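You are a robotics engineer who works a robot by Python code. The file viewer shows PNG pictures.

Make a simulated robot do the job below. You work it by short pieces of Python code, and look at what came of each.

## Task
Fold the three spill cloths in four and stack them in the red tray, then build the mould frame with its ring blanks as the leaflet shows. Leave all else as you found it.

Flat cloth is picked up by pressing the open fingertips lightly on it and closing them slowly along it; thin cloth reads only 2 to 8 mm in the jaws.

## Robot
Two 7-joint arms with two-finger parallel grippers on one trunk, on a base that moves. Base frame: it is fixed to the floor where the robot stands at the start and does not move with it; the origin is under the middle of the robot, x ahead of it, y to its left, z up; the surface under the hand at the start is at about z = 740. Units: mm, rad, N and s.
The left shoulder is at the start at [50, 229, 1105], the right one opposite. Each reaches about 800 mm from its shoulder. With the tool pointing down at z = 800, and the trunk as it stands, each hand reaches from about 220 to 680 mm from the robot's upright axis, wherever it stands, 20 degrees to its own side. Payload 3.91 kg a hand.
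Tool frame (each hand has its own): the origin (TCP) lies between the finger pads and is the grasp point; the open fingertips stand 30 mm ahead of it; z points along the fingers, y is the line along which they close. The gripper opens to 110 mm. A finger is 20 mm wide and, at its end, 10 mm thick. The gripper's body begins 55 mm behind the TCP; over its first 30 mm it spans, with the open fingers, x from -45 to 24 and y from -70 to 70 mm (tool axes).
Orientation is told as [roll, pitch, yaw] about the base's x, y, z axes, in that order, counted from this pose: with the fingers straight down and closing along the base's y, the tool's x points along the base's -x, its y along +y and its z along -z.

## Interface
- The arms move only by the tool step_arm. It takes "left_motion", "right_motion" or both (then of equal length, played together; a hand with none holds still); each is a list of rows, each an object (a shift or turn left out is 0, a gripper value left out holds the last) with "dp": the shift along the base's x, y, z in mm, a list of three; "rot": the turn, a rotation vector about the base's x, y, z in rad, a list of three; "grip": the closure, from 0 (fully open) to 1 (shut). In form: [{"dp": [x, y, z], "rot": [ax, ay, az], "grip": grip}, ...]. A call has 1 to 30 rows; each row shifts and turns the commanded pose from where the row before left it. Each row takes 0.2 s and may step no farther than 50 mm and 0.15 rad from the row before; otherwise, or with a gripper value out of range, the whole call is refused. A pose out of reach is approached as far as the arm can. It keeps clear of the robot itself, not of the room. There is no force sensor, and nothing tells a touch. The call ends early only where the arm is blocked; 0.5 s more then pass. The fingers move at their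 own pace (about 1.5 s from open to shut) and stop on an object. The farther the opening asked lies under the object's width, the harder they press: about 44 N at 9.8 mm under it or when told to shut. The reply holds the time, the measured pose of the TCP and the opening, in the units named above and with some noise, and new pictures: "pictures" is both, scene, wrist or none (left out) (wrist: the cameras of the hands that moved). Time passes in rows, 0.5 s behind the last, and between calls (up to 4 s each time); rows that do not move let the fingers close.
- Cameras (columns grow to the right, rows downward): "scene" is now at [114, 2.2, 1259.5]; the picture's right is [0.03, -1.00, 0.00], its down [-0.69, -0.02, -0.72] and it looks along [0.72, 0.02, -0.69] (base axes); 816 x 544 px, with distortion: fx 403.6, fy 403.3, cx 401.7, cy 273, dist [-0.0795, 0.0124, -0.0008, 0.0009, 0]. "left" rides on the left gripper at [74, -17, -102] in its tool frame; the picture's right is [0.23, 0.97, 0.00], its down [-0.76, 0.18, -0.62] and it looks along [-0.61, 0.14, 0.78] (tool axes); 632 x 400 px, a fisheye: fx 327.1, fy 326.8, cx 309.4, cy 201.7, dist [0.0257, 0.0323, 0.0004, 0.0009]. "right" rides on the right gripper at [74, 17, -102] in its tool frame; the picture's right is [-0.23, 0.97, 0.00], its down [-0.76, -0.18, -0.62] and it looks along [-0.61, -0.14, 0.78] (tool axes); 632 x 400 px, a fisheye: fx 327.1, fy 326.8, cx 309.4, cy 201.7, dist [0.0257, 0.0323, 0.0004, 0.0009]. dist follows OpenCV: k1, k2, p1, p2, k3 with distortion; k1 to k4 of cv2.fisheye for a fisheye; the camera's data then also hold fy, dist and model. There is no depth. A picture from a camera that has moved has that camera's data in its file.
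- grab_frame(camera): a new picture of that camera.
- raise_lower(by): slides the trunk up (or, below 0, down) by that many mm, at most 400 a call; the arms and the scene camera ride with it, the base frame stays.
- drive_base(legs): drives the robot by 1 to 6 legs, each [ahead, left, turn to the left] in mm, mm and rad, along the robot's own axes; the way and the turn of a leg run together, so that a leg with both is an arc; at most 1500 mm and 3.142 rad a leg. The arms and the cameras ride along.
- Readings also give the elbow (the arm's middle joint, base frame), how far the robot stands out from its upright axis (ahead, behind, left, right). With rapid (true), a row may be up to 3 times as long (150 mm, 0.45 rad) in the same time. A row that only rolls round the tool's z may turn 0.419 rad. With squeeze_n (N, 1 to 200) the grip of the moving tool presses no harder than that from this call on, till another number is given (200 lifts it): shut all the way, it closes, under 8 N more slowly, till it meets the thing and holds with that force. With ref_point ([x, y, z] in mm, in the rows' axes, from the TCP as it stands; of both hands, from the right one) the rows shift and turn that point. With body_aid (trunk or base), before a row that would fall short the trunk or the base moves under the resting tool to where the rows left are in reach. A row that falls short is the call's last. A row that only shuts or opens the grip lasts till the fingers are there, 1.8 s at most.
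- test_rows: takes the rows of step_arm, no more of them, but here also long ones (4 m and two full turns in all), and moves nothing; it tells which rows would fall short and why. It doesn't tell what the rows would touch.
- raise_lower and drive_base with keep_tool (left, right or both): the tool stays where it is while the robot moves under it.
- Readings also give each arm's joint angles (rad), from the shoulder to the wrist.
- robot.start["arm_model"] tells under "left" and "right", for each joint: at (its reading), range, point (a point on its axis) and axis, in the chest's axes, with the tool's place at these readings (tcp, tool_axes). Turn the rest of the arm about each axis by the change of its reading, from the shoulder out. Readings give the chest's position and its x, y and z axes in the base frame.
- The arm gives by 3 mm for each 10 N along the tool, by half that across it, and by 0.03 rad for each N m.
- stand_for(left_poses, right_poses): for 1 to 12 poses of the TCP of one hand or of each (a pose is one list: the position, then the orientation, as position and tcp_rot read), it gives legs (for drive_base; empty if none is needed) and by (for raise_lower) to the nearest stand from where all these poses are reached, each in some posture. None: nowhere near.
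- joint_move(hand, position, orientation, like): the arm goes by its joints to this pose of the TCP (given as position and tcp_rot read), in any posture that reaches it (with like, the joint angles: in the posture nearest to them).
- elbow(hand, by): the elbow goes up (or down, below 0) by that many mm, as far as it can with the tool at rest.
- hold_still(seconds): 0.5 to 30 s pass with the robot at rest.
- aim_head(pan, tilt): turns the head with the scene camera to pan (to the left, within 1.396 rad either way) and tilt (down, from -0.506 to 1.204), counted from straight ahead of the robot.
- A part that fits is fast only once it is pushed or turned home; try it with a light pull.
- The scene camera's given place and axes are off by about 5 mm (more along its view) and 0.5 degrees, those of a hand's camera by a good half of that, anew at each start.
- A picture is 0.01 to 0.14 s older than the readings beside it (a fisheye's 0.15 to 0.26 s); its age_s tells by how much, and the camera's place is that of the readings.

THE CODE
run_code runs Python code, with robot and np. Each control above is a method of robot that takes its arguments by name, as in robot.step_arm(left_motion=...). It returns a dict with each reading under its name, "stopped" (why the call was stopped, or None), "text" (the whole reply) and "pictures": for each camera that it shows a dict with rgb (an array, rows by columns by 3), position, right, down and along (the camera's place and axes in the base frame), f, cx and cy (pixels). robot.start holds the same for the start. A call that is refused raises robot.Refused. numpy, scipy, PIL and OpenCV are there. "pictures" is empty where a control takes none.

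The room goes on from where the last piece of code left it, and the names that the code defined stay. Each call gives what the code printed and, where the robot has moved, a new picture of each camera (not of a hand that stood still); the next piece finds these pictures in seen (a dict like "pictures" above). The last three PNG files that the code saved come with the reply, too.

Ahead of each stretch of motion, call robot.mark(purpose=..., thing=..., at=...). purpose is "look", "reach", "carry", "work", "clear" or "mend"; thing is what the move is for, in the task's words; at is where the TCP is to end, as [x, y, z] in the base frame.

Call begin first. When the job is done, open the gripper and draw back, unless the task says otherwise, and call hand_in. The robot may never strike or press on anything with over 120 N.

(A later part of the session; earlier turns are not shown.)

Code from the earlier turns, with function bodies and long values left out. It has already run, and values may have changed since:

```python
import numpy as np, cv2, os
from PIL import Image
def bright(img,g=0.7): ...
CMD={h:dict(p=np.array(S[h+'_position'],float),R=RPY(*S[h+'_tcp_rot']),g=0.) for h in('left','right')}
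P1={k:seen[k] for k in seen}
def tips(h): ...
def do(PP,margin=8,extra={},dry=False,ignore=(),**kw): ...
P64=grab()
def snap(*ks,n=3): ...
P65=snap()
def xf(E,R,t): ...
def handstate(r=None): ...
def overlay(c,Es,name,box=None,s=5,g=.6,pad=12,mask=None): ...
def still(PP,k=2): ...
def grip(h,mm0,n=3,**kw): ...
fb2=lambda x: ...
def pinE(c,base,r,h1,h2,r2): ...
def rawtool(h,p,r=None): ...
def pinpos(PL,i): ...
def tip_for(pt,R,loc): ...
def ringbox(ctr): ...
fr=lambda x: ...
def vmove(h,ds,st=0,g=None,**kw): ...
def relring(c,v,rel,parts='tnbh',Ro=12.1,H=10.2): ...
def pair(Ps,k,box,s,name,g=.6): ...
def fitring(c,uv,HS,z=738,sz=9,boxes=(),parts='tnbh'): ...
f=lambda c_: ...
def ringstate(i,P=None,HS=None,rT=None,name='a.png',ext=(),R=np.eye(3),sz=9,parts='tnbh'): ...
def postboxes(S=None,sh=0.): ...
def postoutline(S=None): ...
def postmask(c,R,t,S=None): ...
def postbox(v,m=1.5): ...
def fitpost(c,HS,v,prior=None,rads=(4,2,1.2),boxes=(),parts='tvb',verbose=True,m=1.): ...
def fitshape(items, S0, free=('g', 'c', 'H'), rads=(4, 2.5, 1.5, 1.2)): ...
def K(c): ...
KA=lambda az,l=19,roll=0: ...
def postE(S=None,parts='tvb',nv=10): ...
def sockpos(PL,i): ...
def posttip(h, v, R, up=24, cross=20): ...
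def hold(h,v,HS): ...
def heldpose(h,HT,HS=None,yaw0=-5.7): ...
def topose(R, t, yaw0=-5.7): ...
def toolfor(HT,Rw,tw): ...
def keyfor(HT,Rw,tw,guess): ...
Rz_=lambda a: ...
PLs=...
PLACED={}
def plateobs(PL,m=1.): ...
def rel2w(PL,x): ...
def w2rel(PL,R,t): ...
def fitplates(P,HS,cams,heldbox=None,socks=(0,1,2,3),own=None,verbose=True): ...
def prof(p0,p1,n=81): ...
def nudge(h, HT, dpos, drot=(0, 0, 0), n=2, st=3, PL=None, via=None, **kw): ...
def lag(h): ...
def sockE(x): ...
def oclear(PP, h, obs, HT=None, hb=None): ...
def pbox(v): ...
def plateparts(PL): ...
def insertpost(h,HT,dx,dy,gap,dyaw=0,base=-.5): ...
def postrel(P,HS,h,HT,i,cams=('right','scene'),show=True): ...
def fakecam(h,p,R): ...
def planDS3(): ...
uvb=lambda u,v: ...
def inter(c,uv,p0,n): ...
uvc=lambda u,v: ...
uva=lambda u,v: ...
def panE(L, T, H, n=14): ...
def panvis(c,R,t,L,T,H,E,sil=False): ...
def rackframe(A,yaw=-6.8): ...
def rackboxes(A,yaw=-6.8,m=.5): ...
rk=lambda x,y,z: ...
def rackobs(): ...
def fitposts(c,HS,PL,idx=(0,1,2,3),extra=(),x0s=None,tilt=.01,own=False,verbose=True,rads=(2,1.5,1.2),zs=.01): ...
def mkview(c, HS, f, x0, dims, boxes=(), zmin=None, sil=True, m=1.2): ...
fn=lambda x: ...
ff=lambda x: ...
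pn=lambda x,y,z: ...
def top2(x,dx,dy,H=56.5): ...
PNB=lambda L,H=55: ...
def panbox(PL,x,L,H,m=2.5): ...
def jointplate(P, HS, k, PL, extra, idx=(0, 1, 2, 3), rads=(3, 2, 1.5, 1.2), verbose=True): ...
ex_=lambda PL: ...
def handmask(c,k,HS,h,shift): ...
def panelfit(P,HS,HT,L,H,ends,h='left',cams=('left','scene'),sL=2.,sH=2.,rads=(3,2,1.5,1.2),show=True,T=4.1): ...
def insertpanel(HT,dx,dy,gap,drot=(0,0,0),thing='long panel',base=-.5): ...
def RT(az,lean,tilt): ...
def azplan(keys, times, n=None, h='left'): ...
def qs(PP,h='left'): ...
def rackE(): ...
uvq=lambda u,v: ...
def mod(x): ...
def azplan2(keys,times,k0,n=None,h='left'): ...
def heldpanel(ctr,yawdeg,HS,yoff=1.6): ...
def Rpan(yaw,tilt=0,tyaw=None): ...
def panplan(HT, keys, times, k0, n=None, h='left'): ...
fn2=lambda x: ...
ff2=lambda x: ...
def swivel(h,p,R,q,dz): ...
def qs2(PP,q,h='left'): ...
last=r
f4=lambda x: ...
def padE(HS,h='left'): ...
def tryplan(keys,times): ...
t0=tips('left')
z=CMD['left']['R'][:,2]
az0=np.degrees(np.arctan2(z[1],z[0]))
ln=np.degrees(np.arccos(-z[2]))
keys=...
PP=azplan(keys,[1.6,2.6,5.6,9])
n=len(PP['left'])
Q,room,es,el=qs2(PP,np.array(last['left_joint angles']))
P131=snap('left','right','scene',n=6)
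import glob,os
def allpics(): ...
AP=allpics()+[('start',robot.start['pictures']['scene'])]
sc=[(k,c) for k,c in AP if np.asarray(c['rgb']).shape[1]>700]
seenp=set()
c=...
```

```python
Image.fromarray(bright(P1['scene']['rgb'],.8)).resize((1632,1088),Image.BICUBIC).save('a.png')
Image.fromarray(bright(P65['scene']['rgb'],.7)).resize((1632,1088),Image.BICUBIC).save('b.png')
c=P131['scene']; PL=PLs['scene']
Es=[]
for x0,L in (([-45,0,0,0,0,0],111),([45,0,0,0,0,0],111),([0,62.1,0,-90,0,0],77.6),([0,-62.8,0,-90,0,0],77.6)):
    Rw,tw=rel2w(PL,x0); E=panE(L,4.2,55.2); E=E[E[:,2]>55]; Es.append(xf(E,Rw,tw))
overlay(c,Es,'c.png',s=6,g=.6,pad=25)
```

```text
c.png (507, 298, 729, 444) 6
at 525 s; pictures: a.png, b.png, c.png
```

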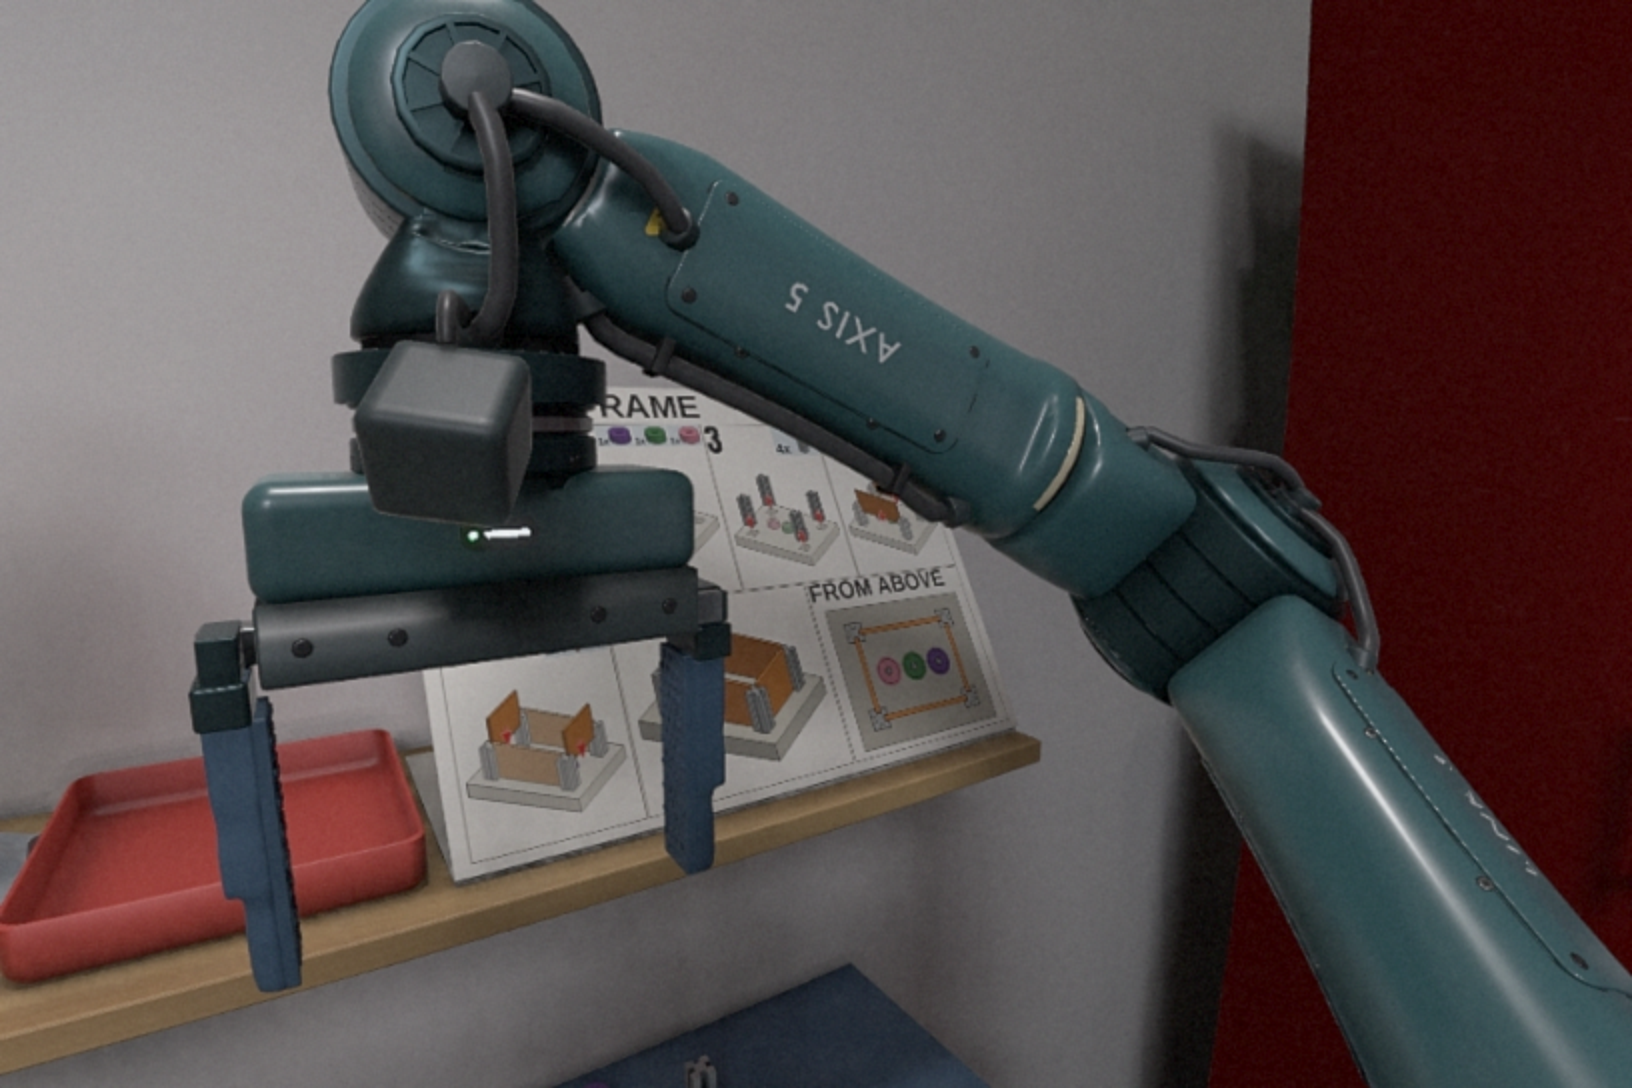

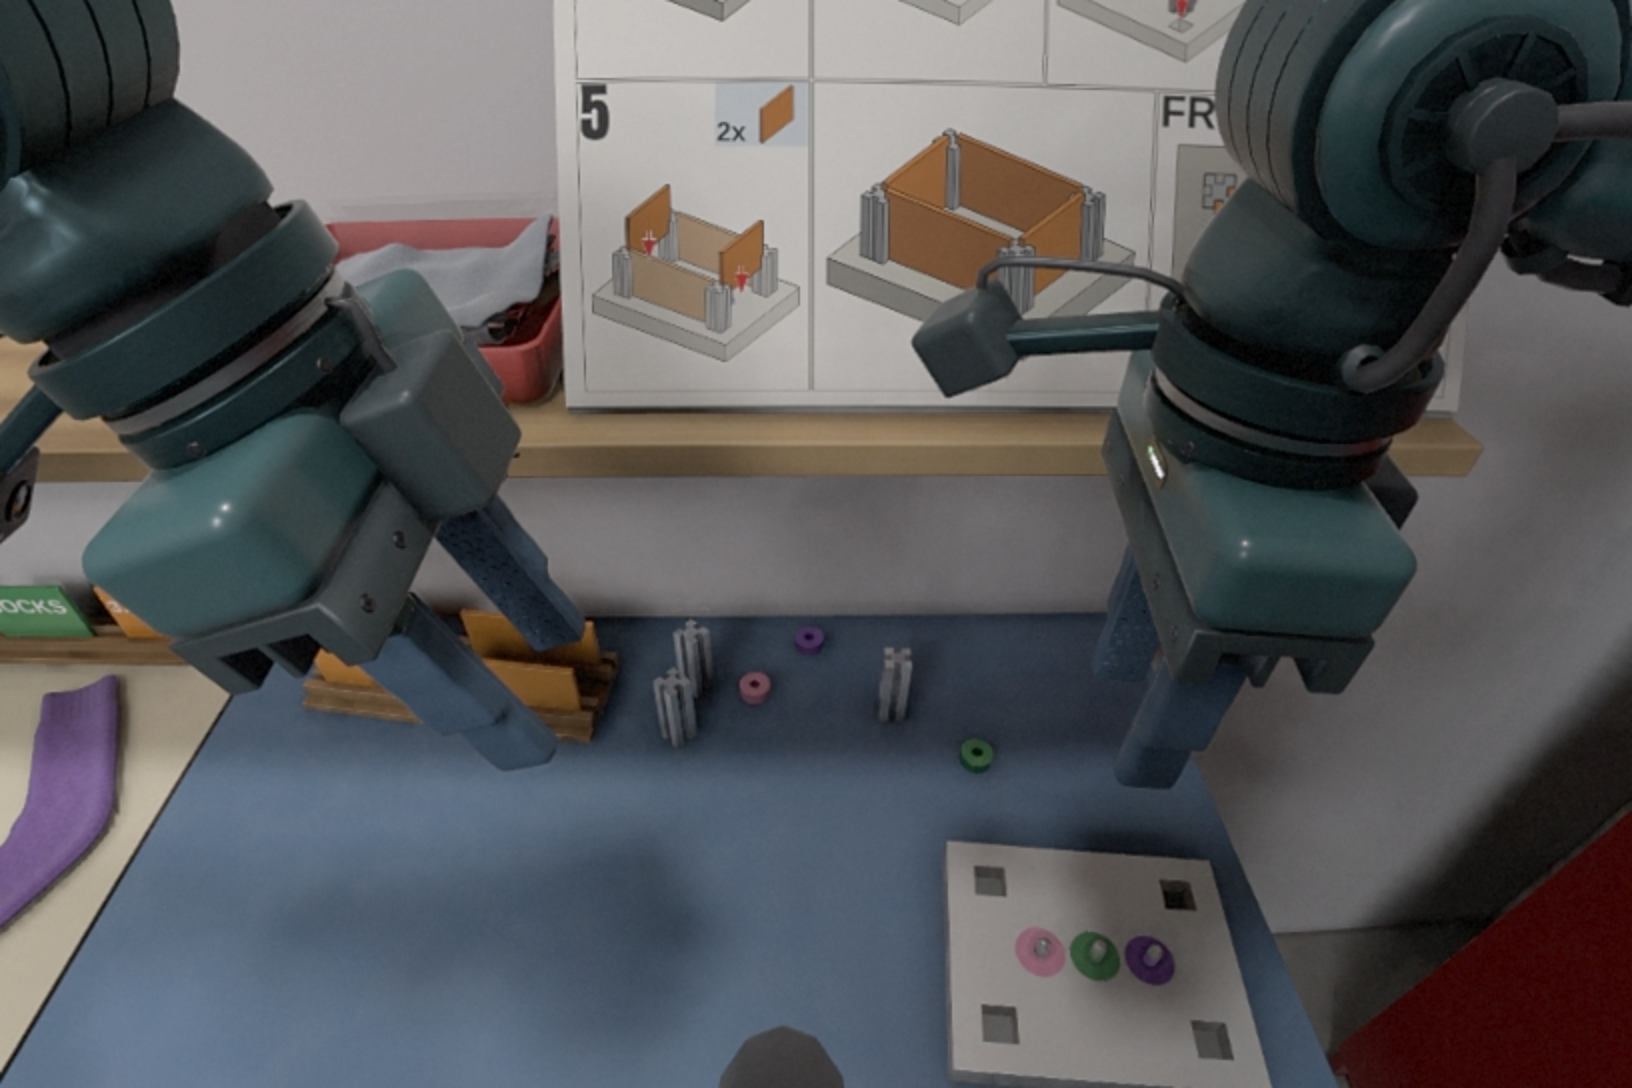

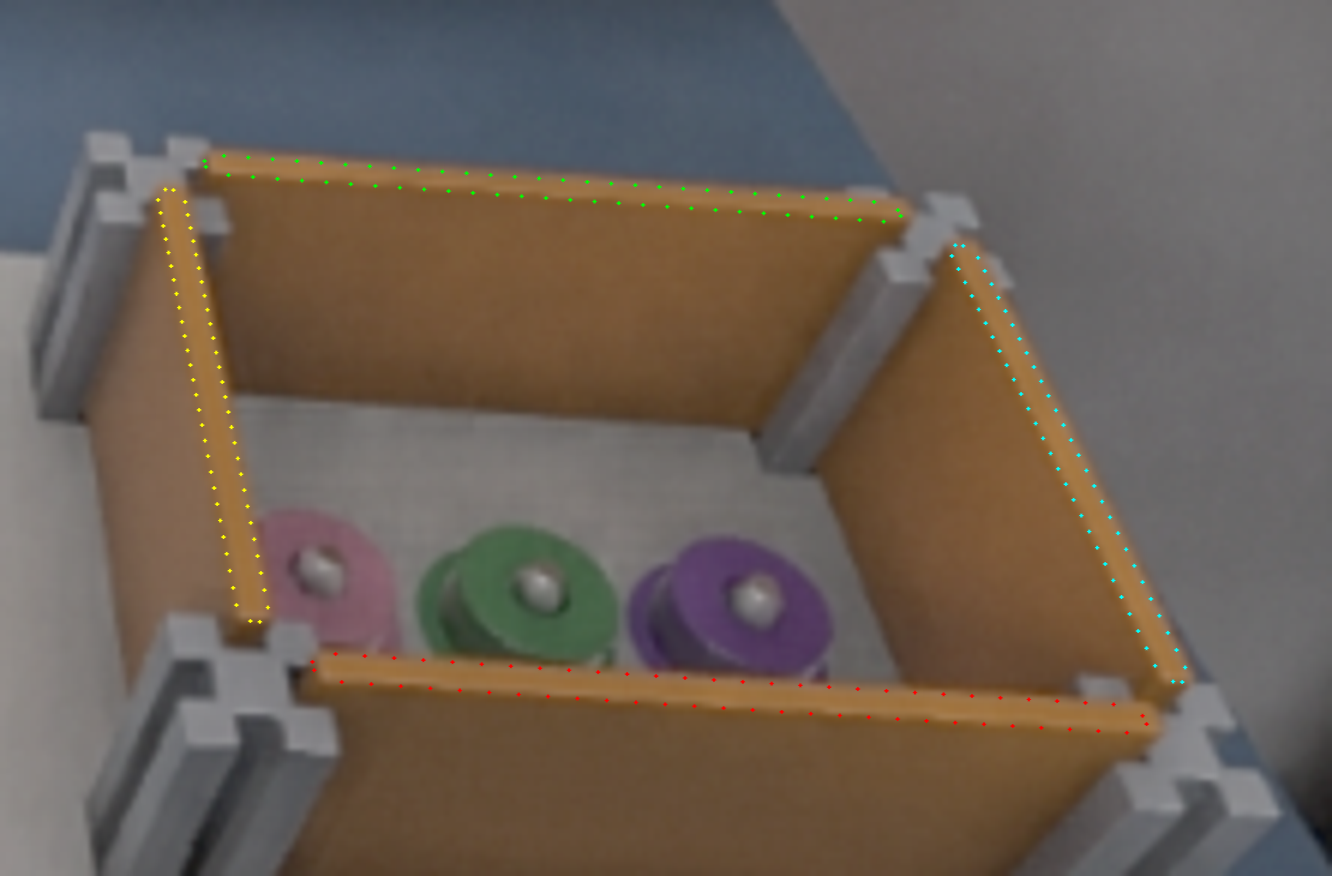

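```python
pair([P65],'scene',(405,52,578,175),8,'a.png',g=.8)
names=[k for k,c in sc if c['position'][2]>1200]; print(names[-12:])
pair([P64],'scene',(0,0,816,544),2,'b.png',g=.7) if 'P64' in globals() and 'scene' in P64 else None
```

```text
['P56.scene', 'P57.scene', 'P58.scene', 'P59.scene', 'P60.scene', 'c3_', 'P61.scene', 'P62.scene', 'P63.scene', 'P64.scene', 'P65.scene', 'start']
at 525 s; pictures: a.png, b.png
```

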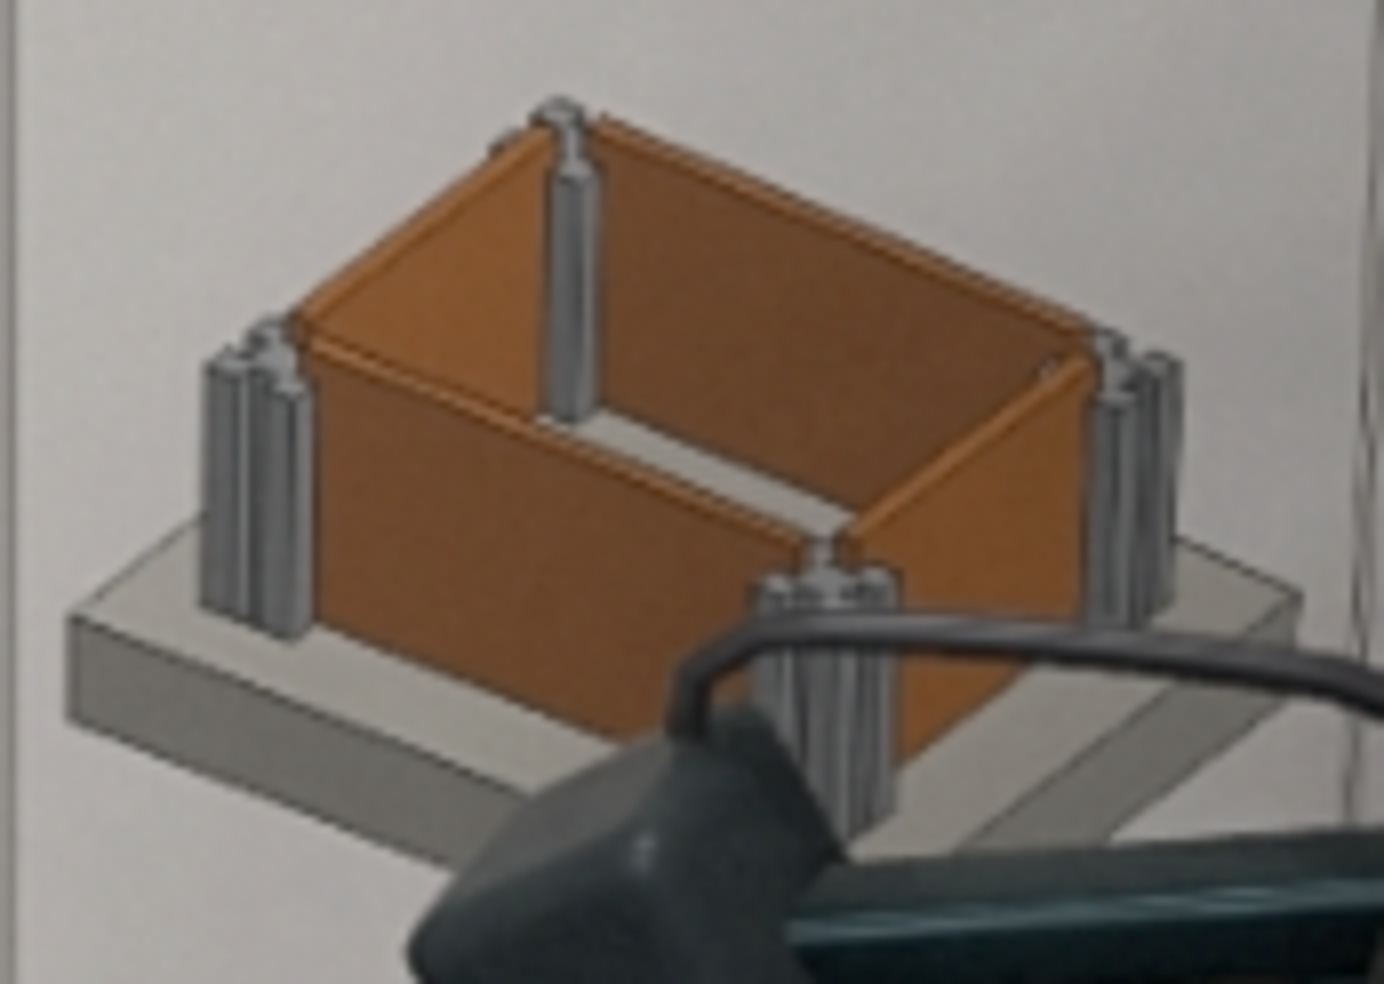

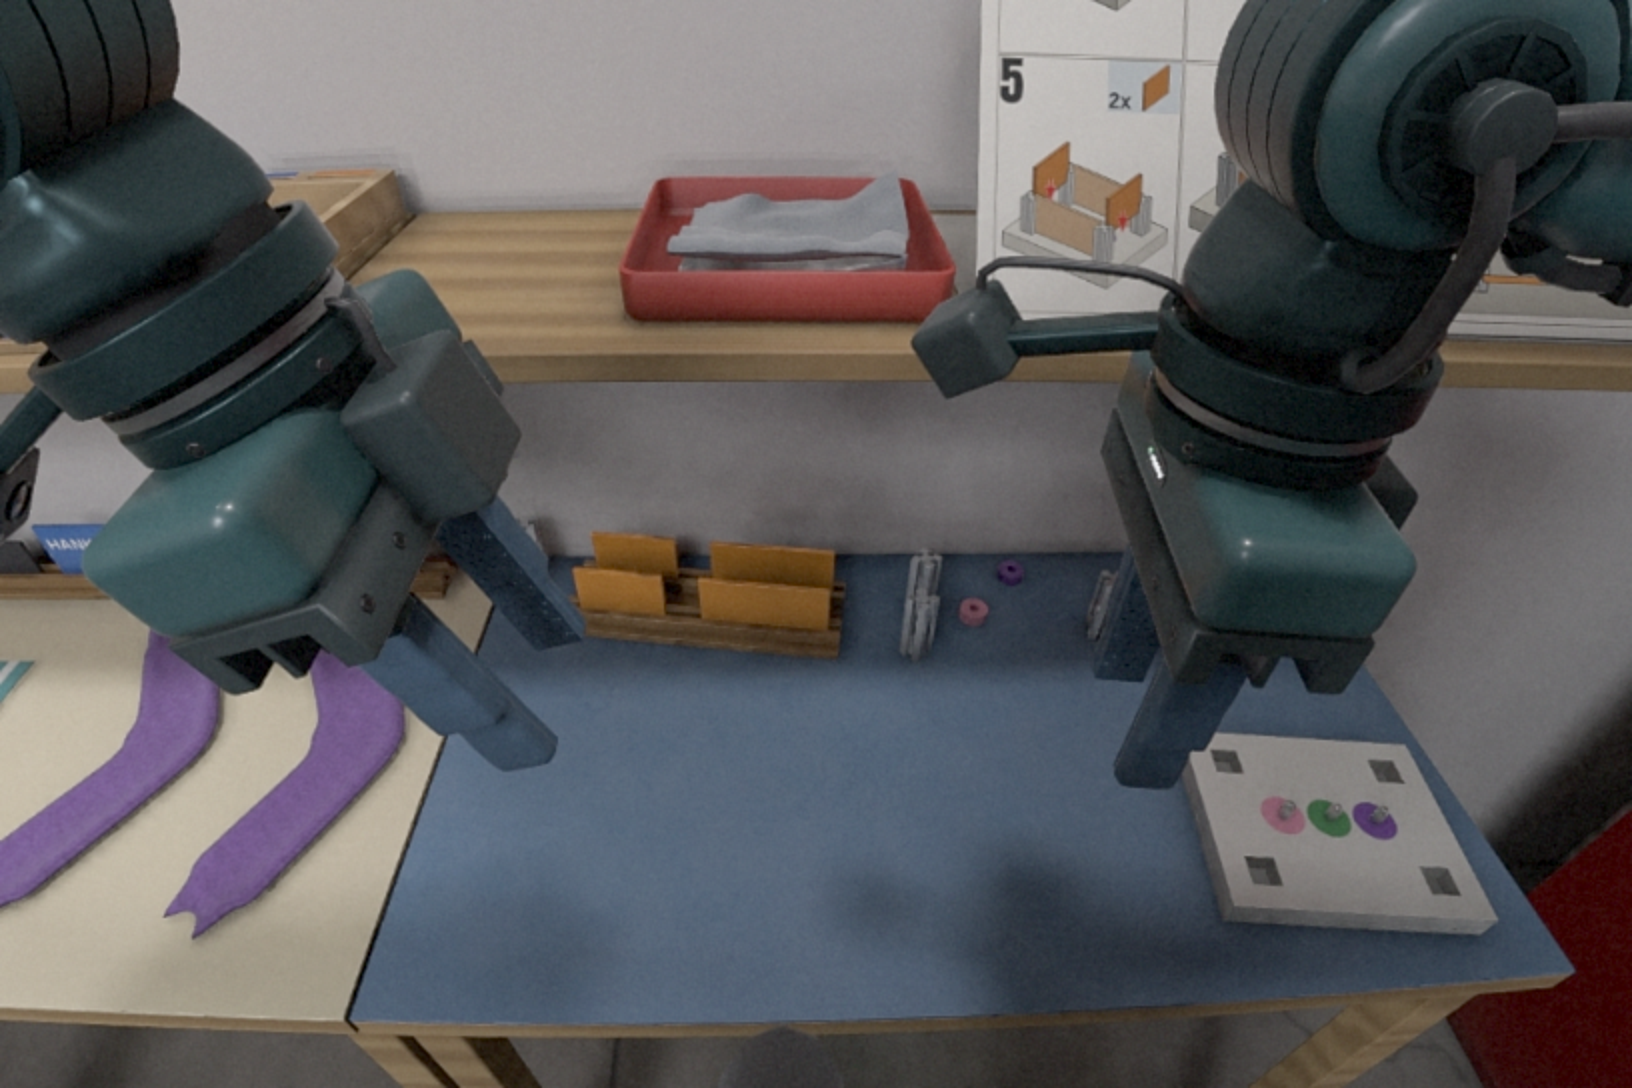

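```python
robot.mark(purpose='look',thing='spill cloths in the red tray',at=CMD['left']['p'].tolist())
r=robot.aim_head(pan=0.15,tilt=0.2); last=r
P132=snap('scene',n=5)
Image.fromarray(bright(P132['scene']['rgb'],.7)).resize((1632,1088),Image.BICUBIC).save('a.png')
print(r['stopped'],r['left_opening'],r['right_opening'])
```

```text
None 109.1 110.0
at 526 s; pictures: scene, a.png
```

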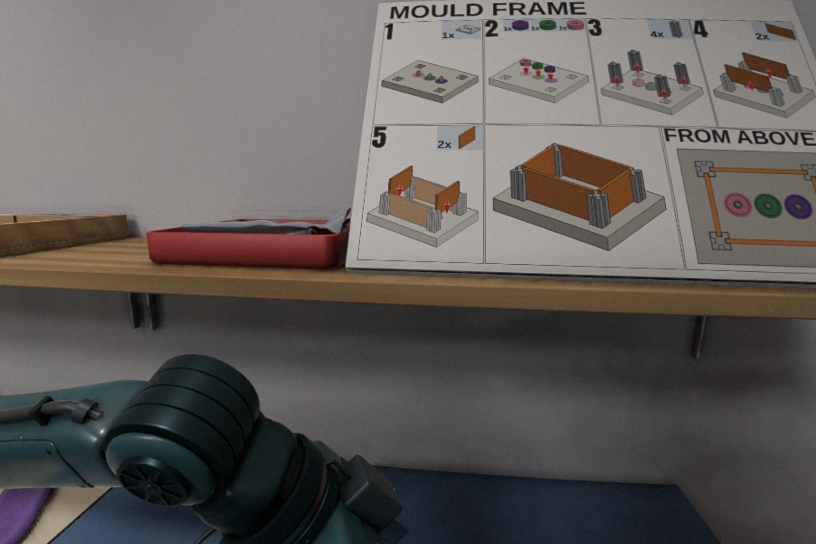

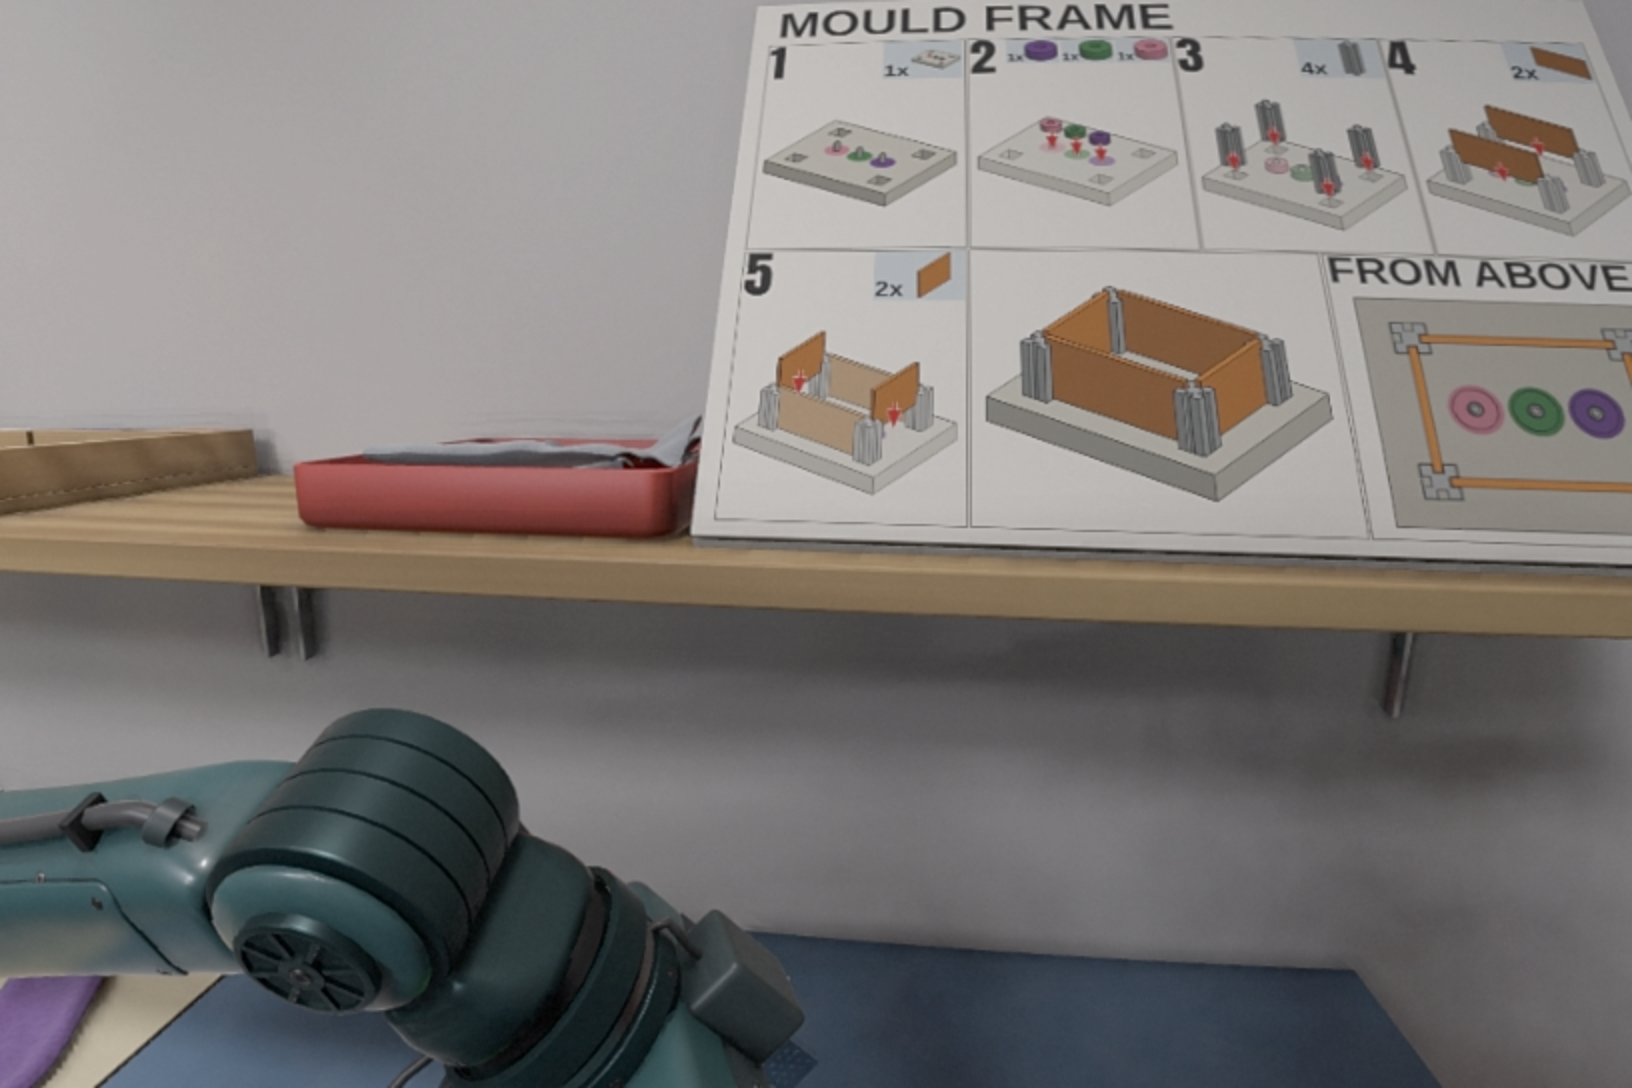

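Request:
hand_in()

```text
Handed in.
```

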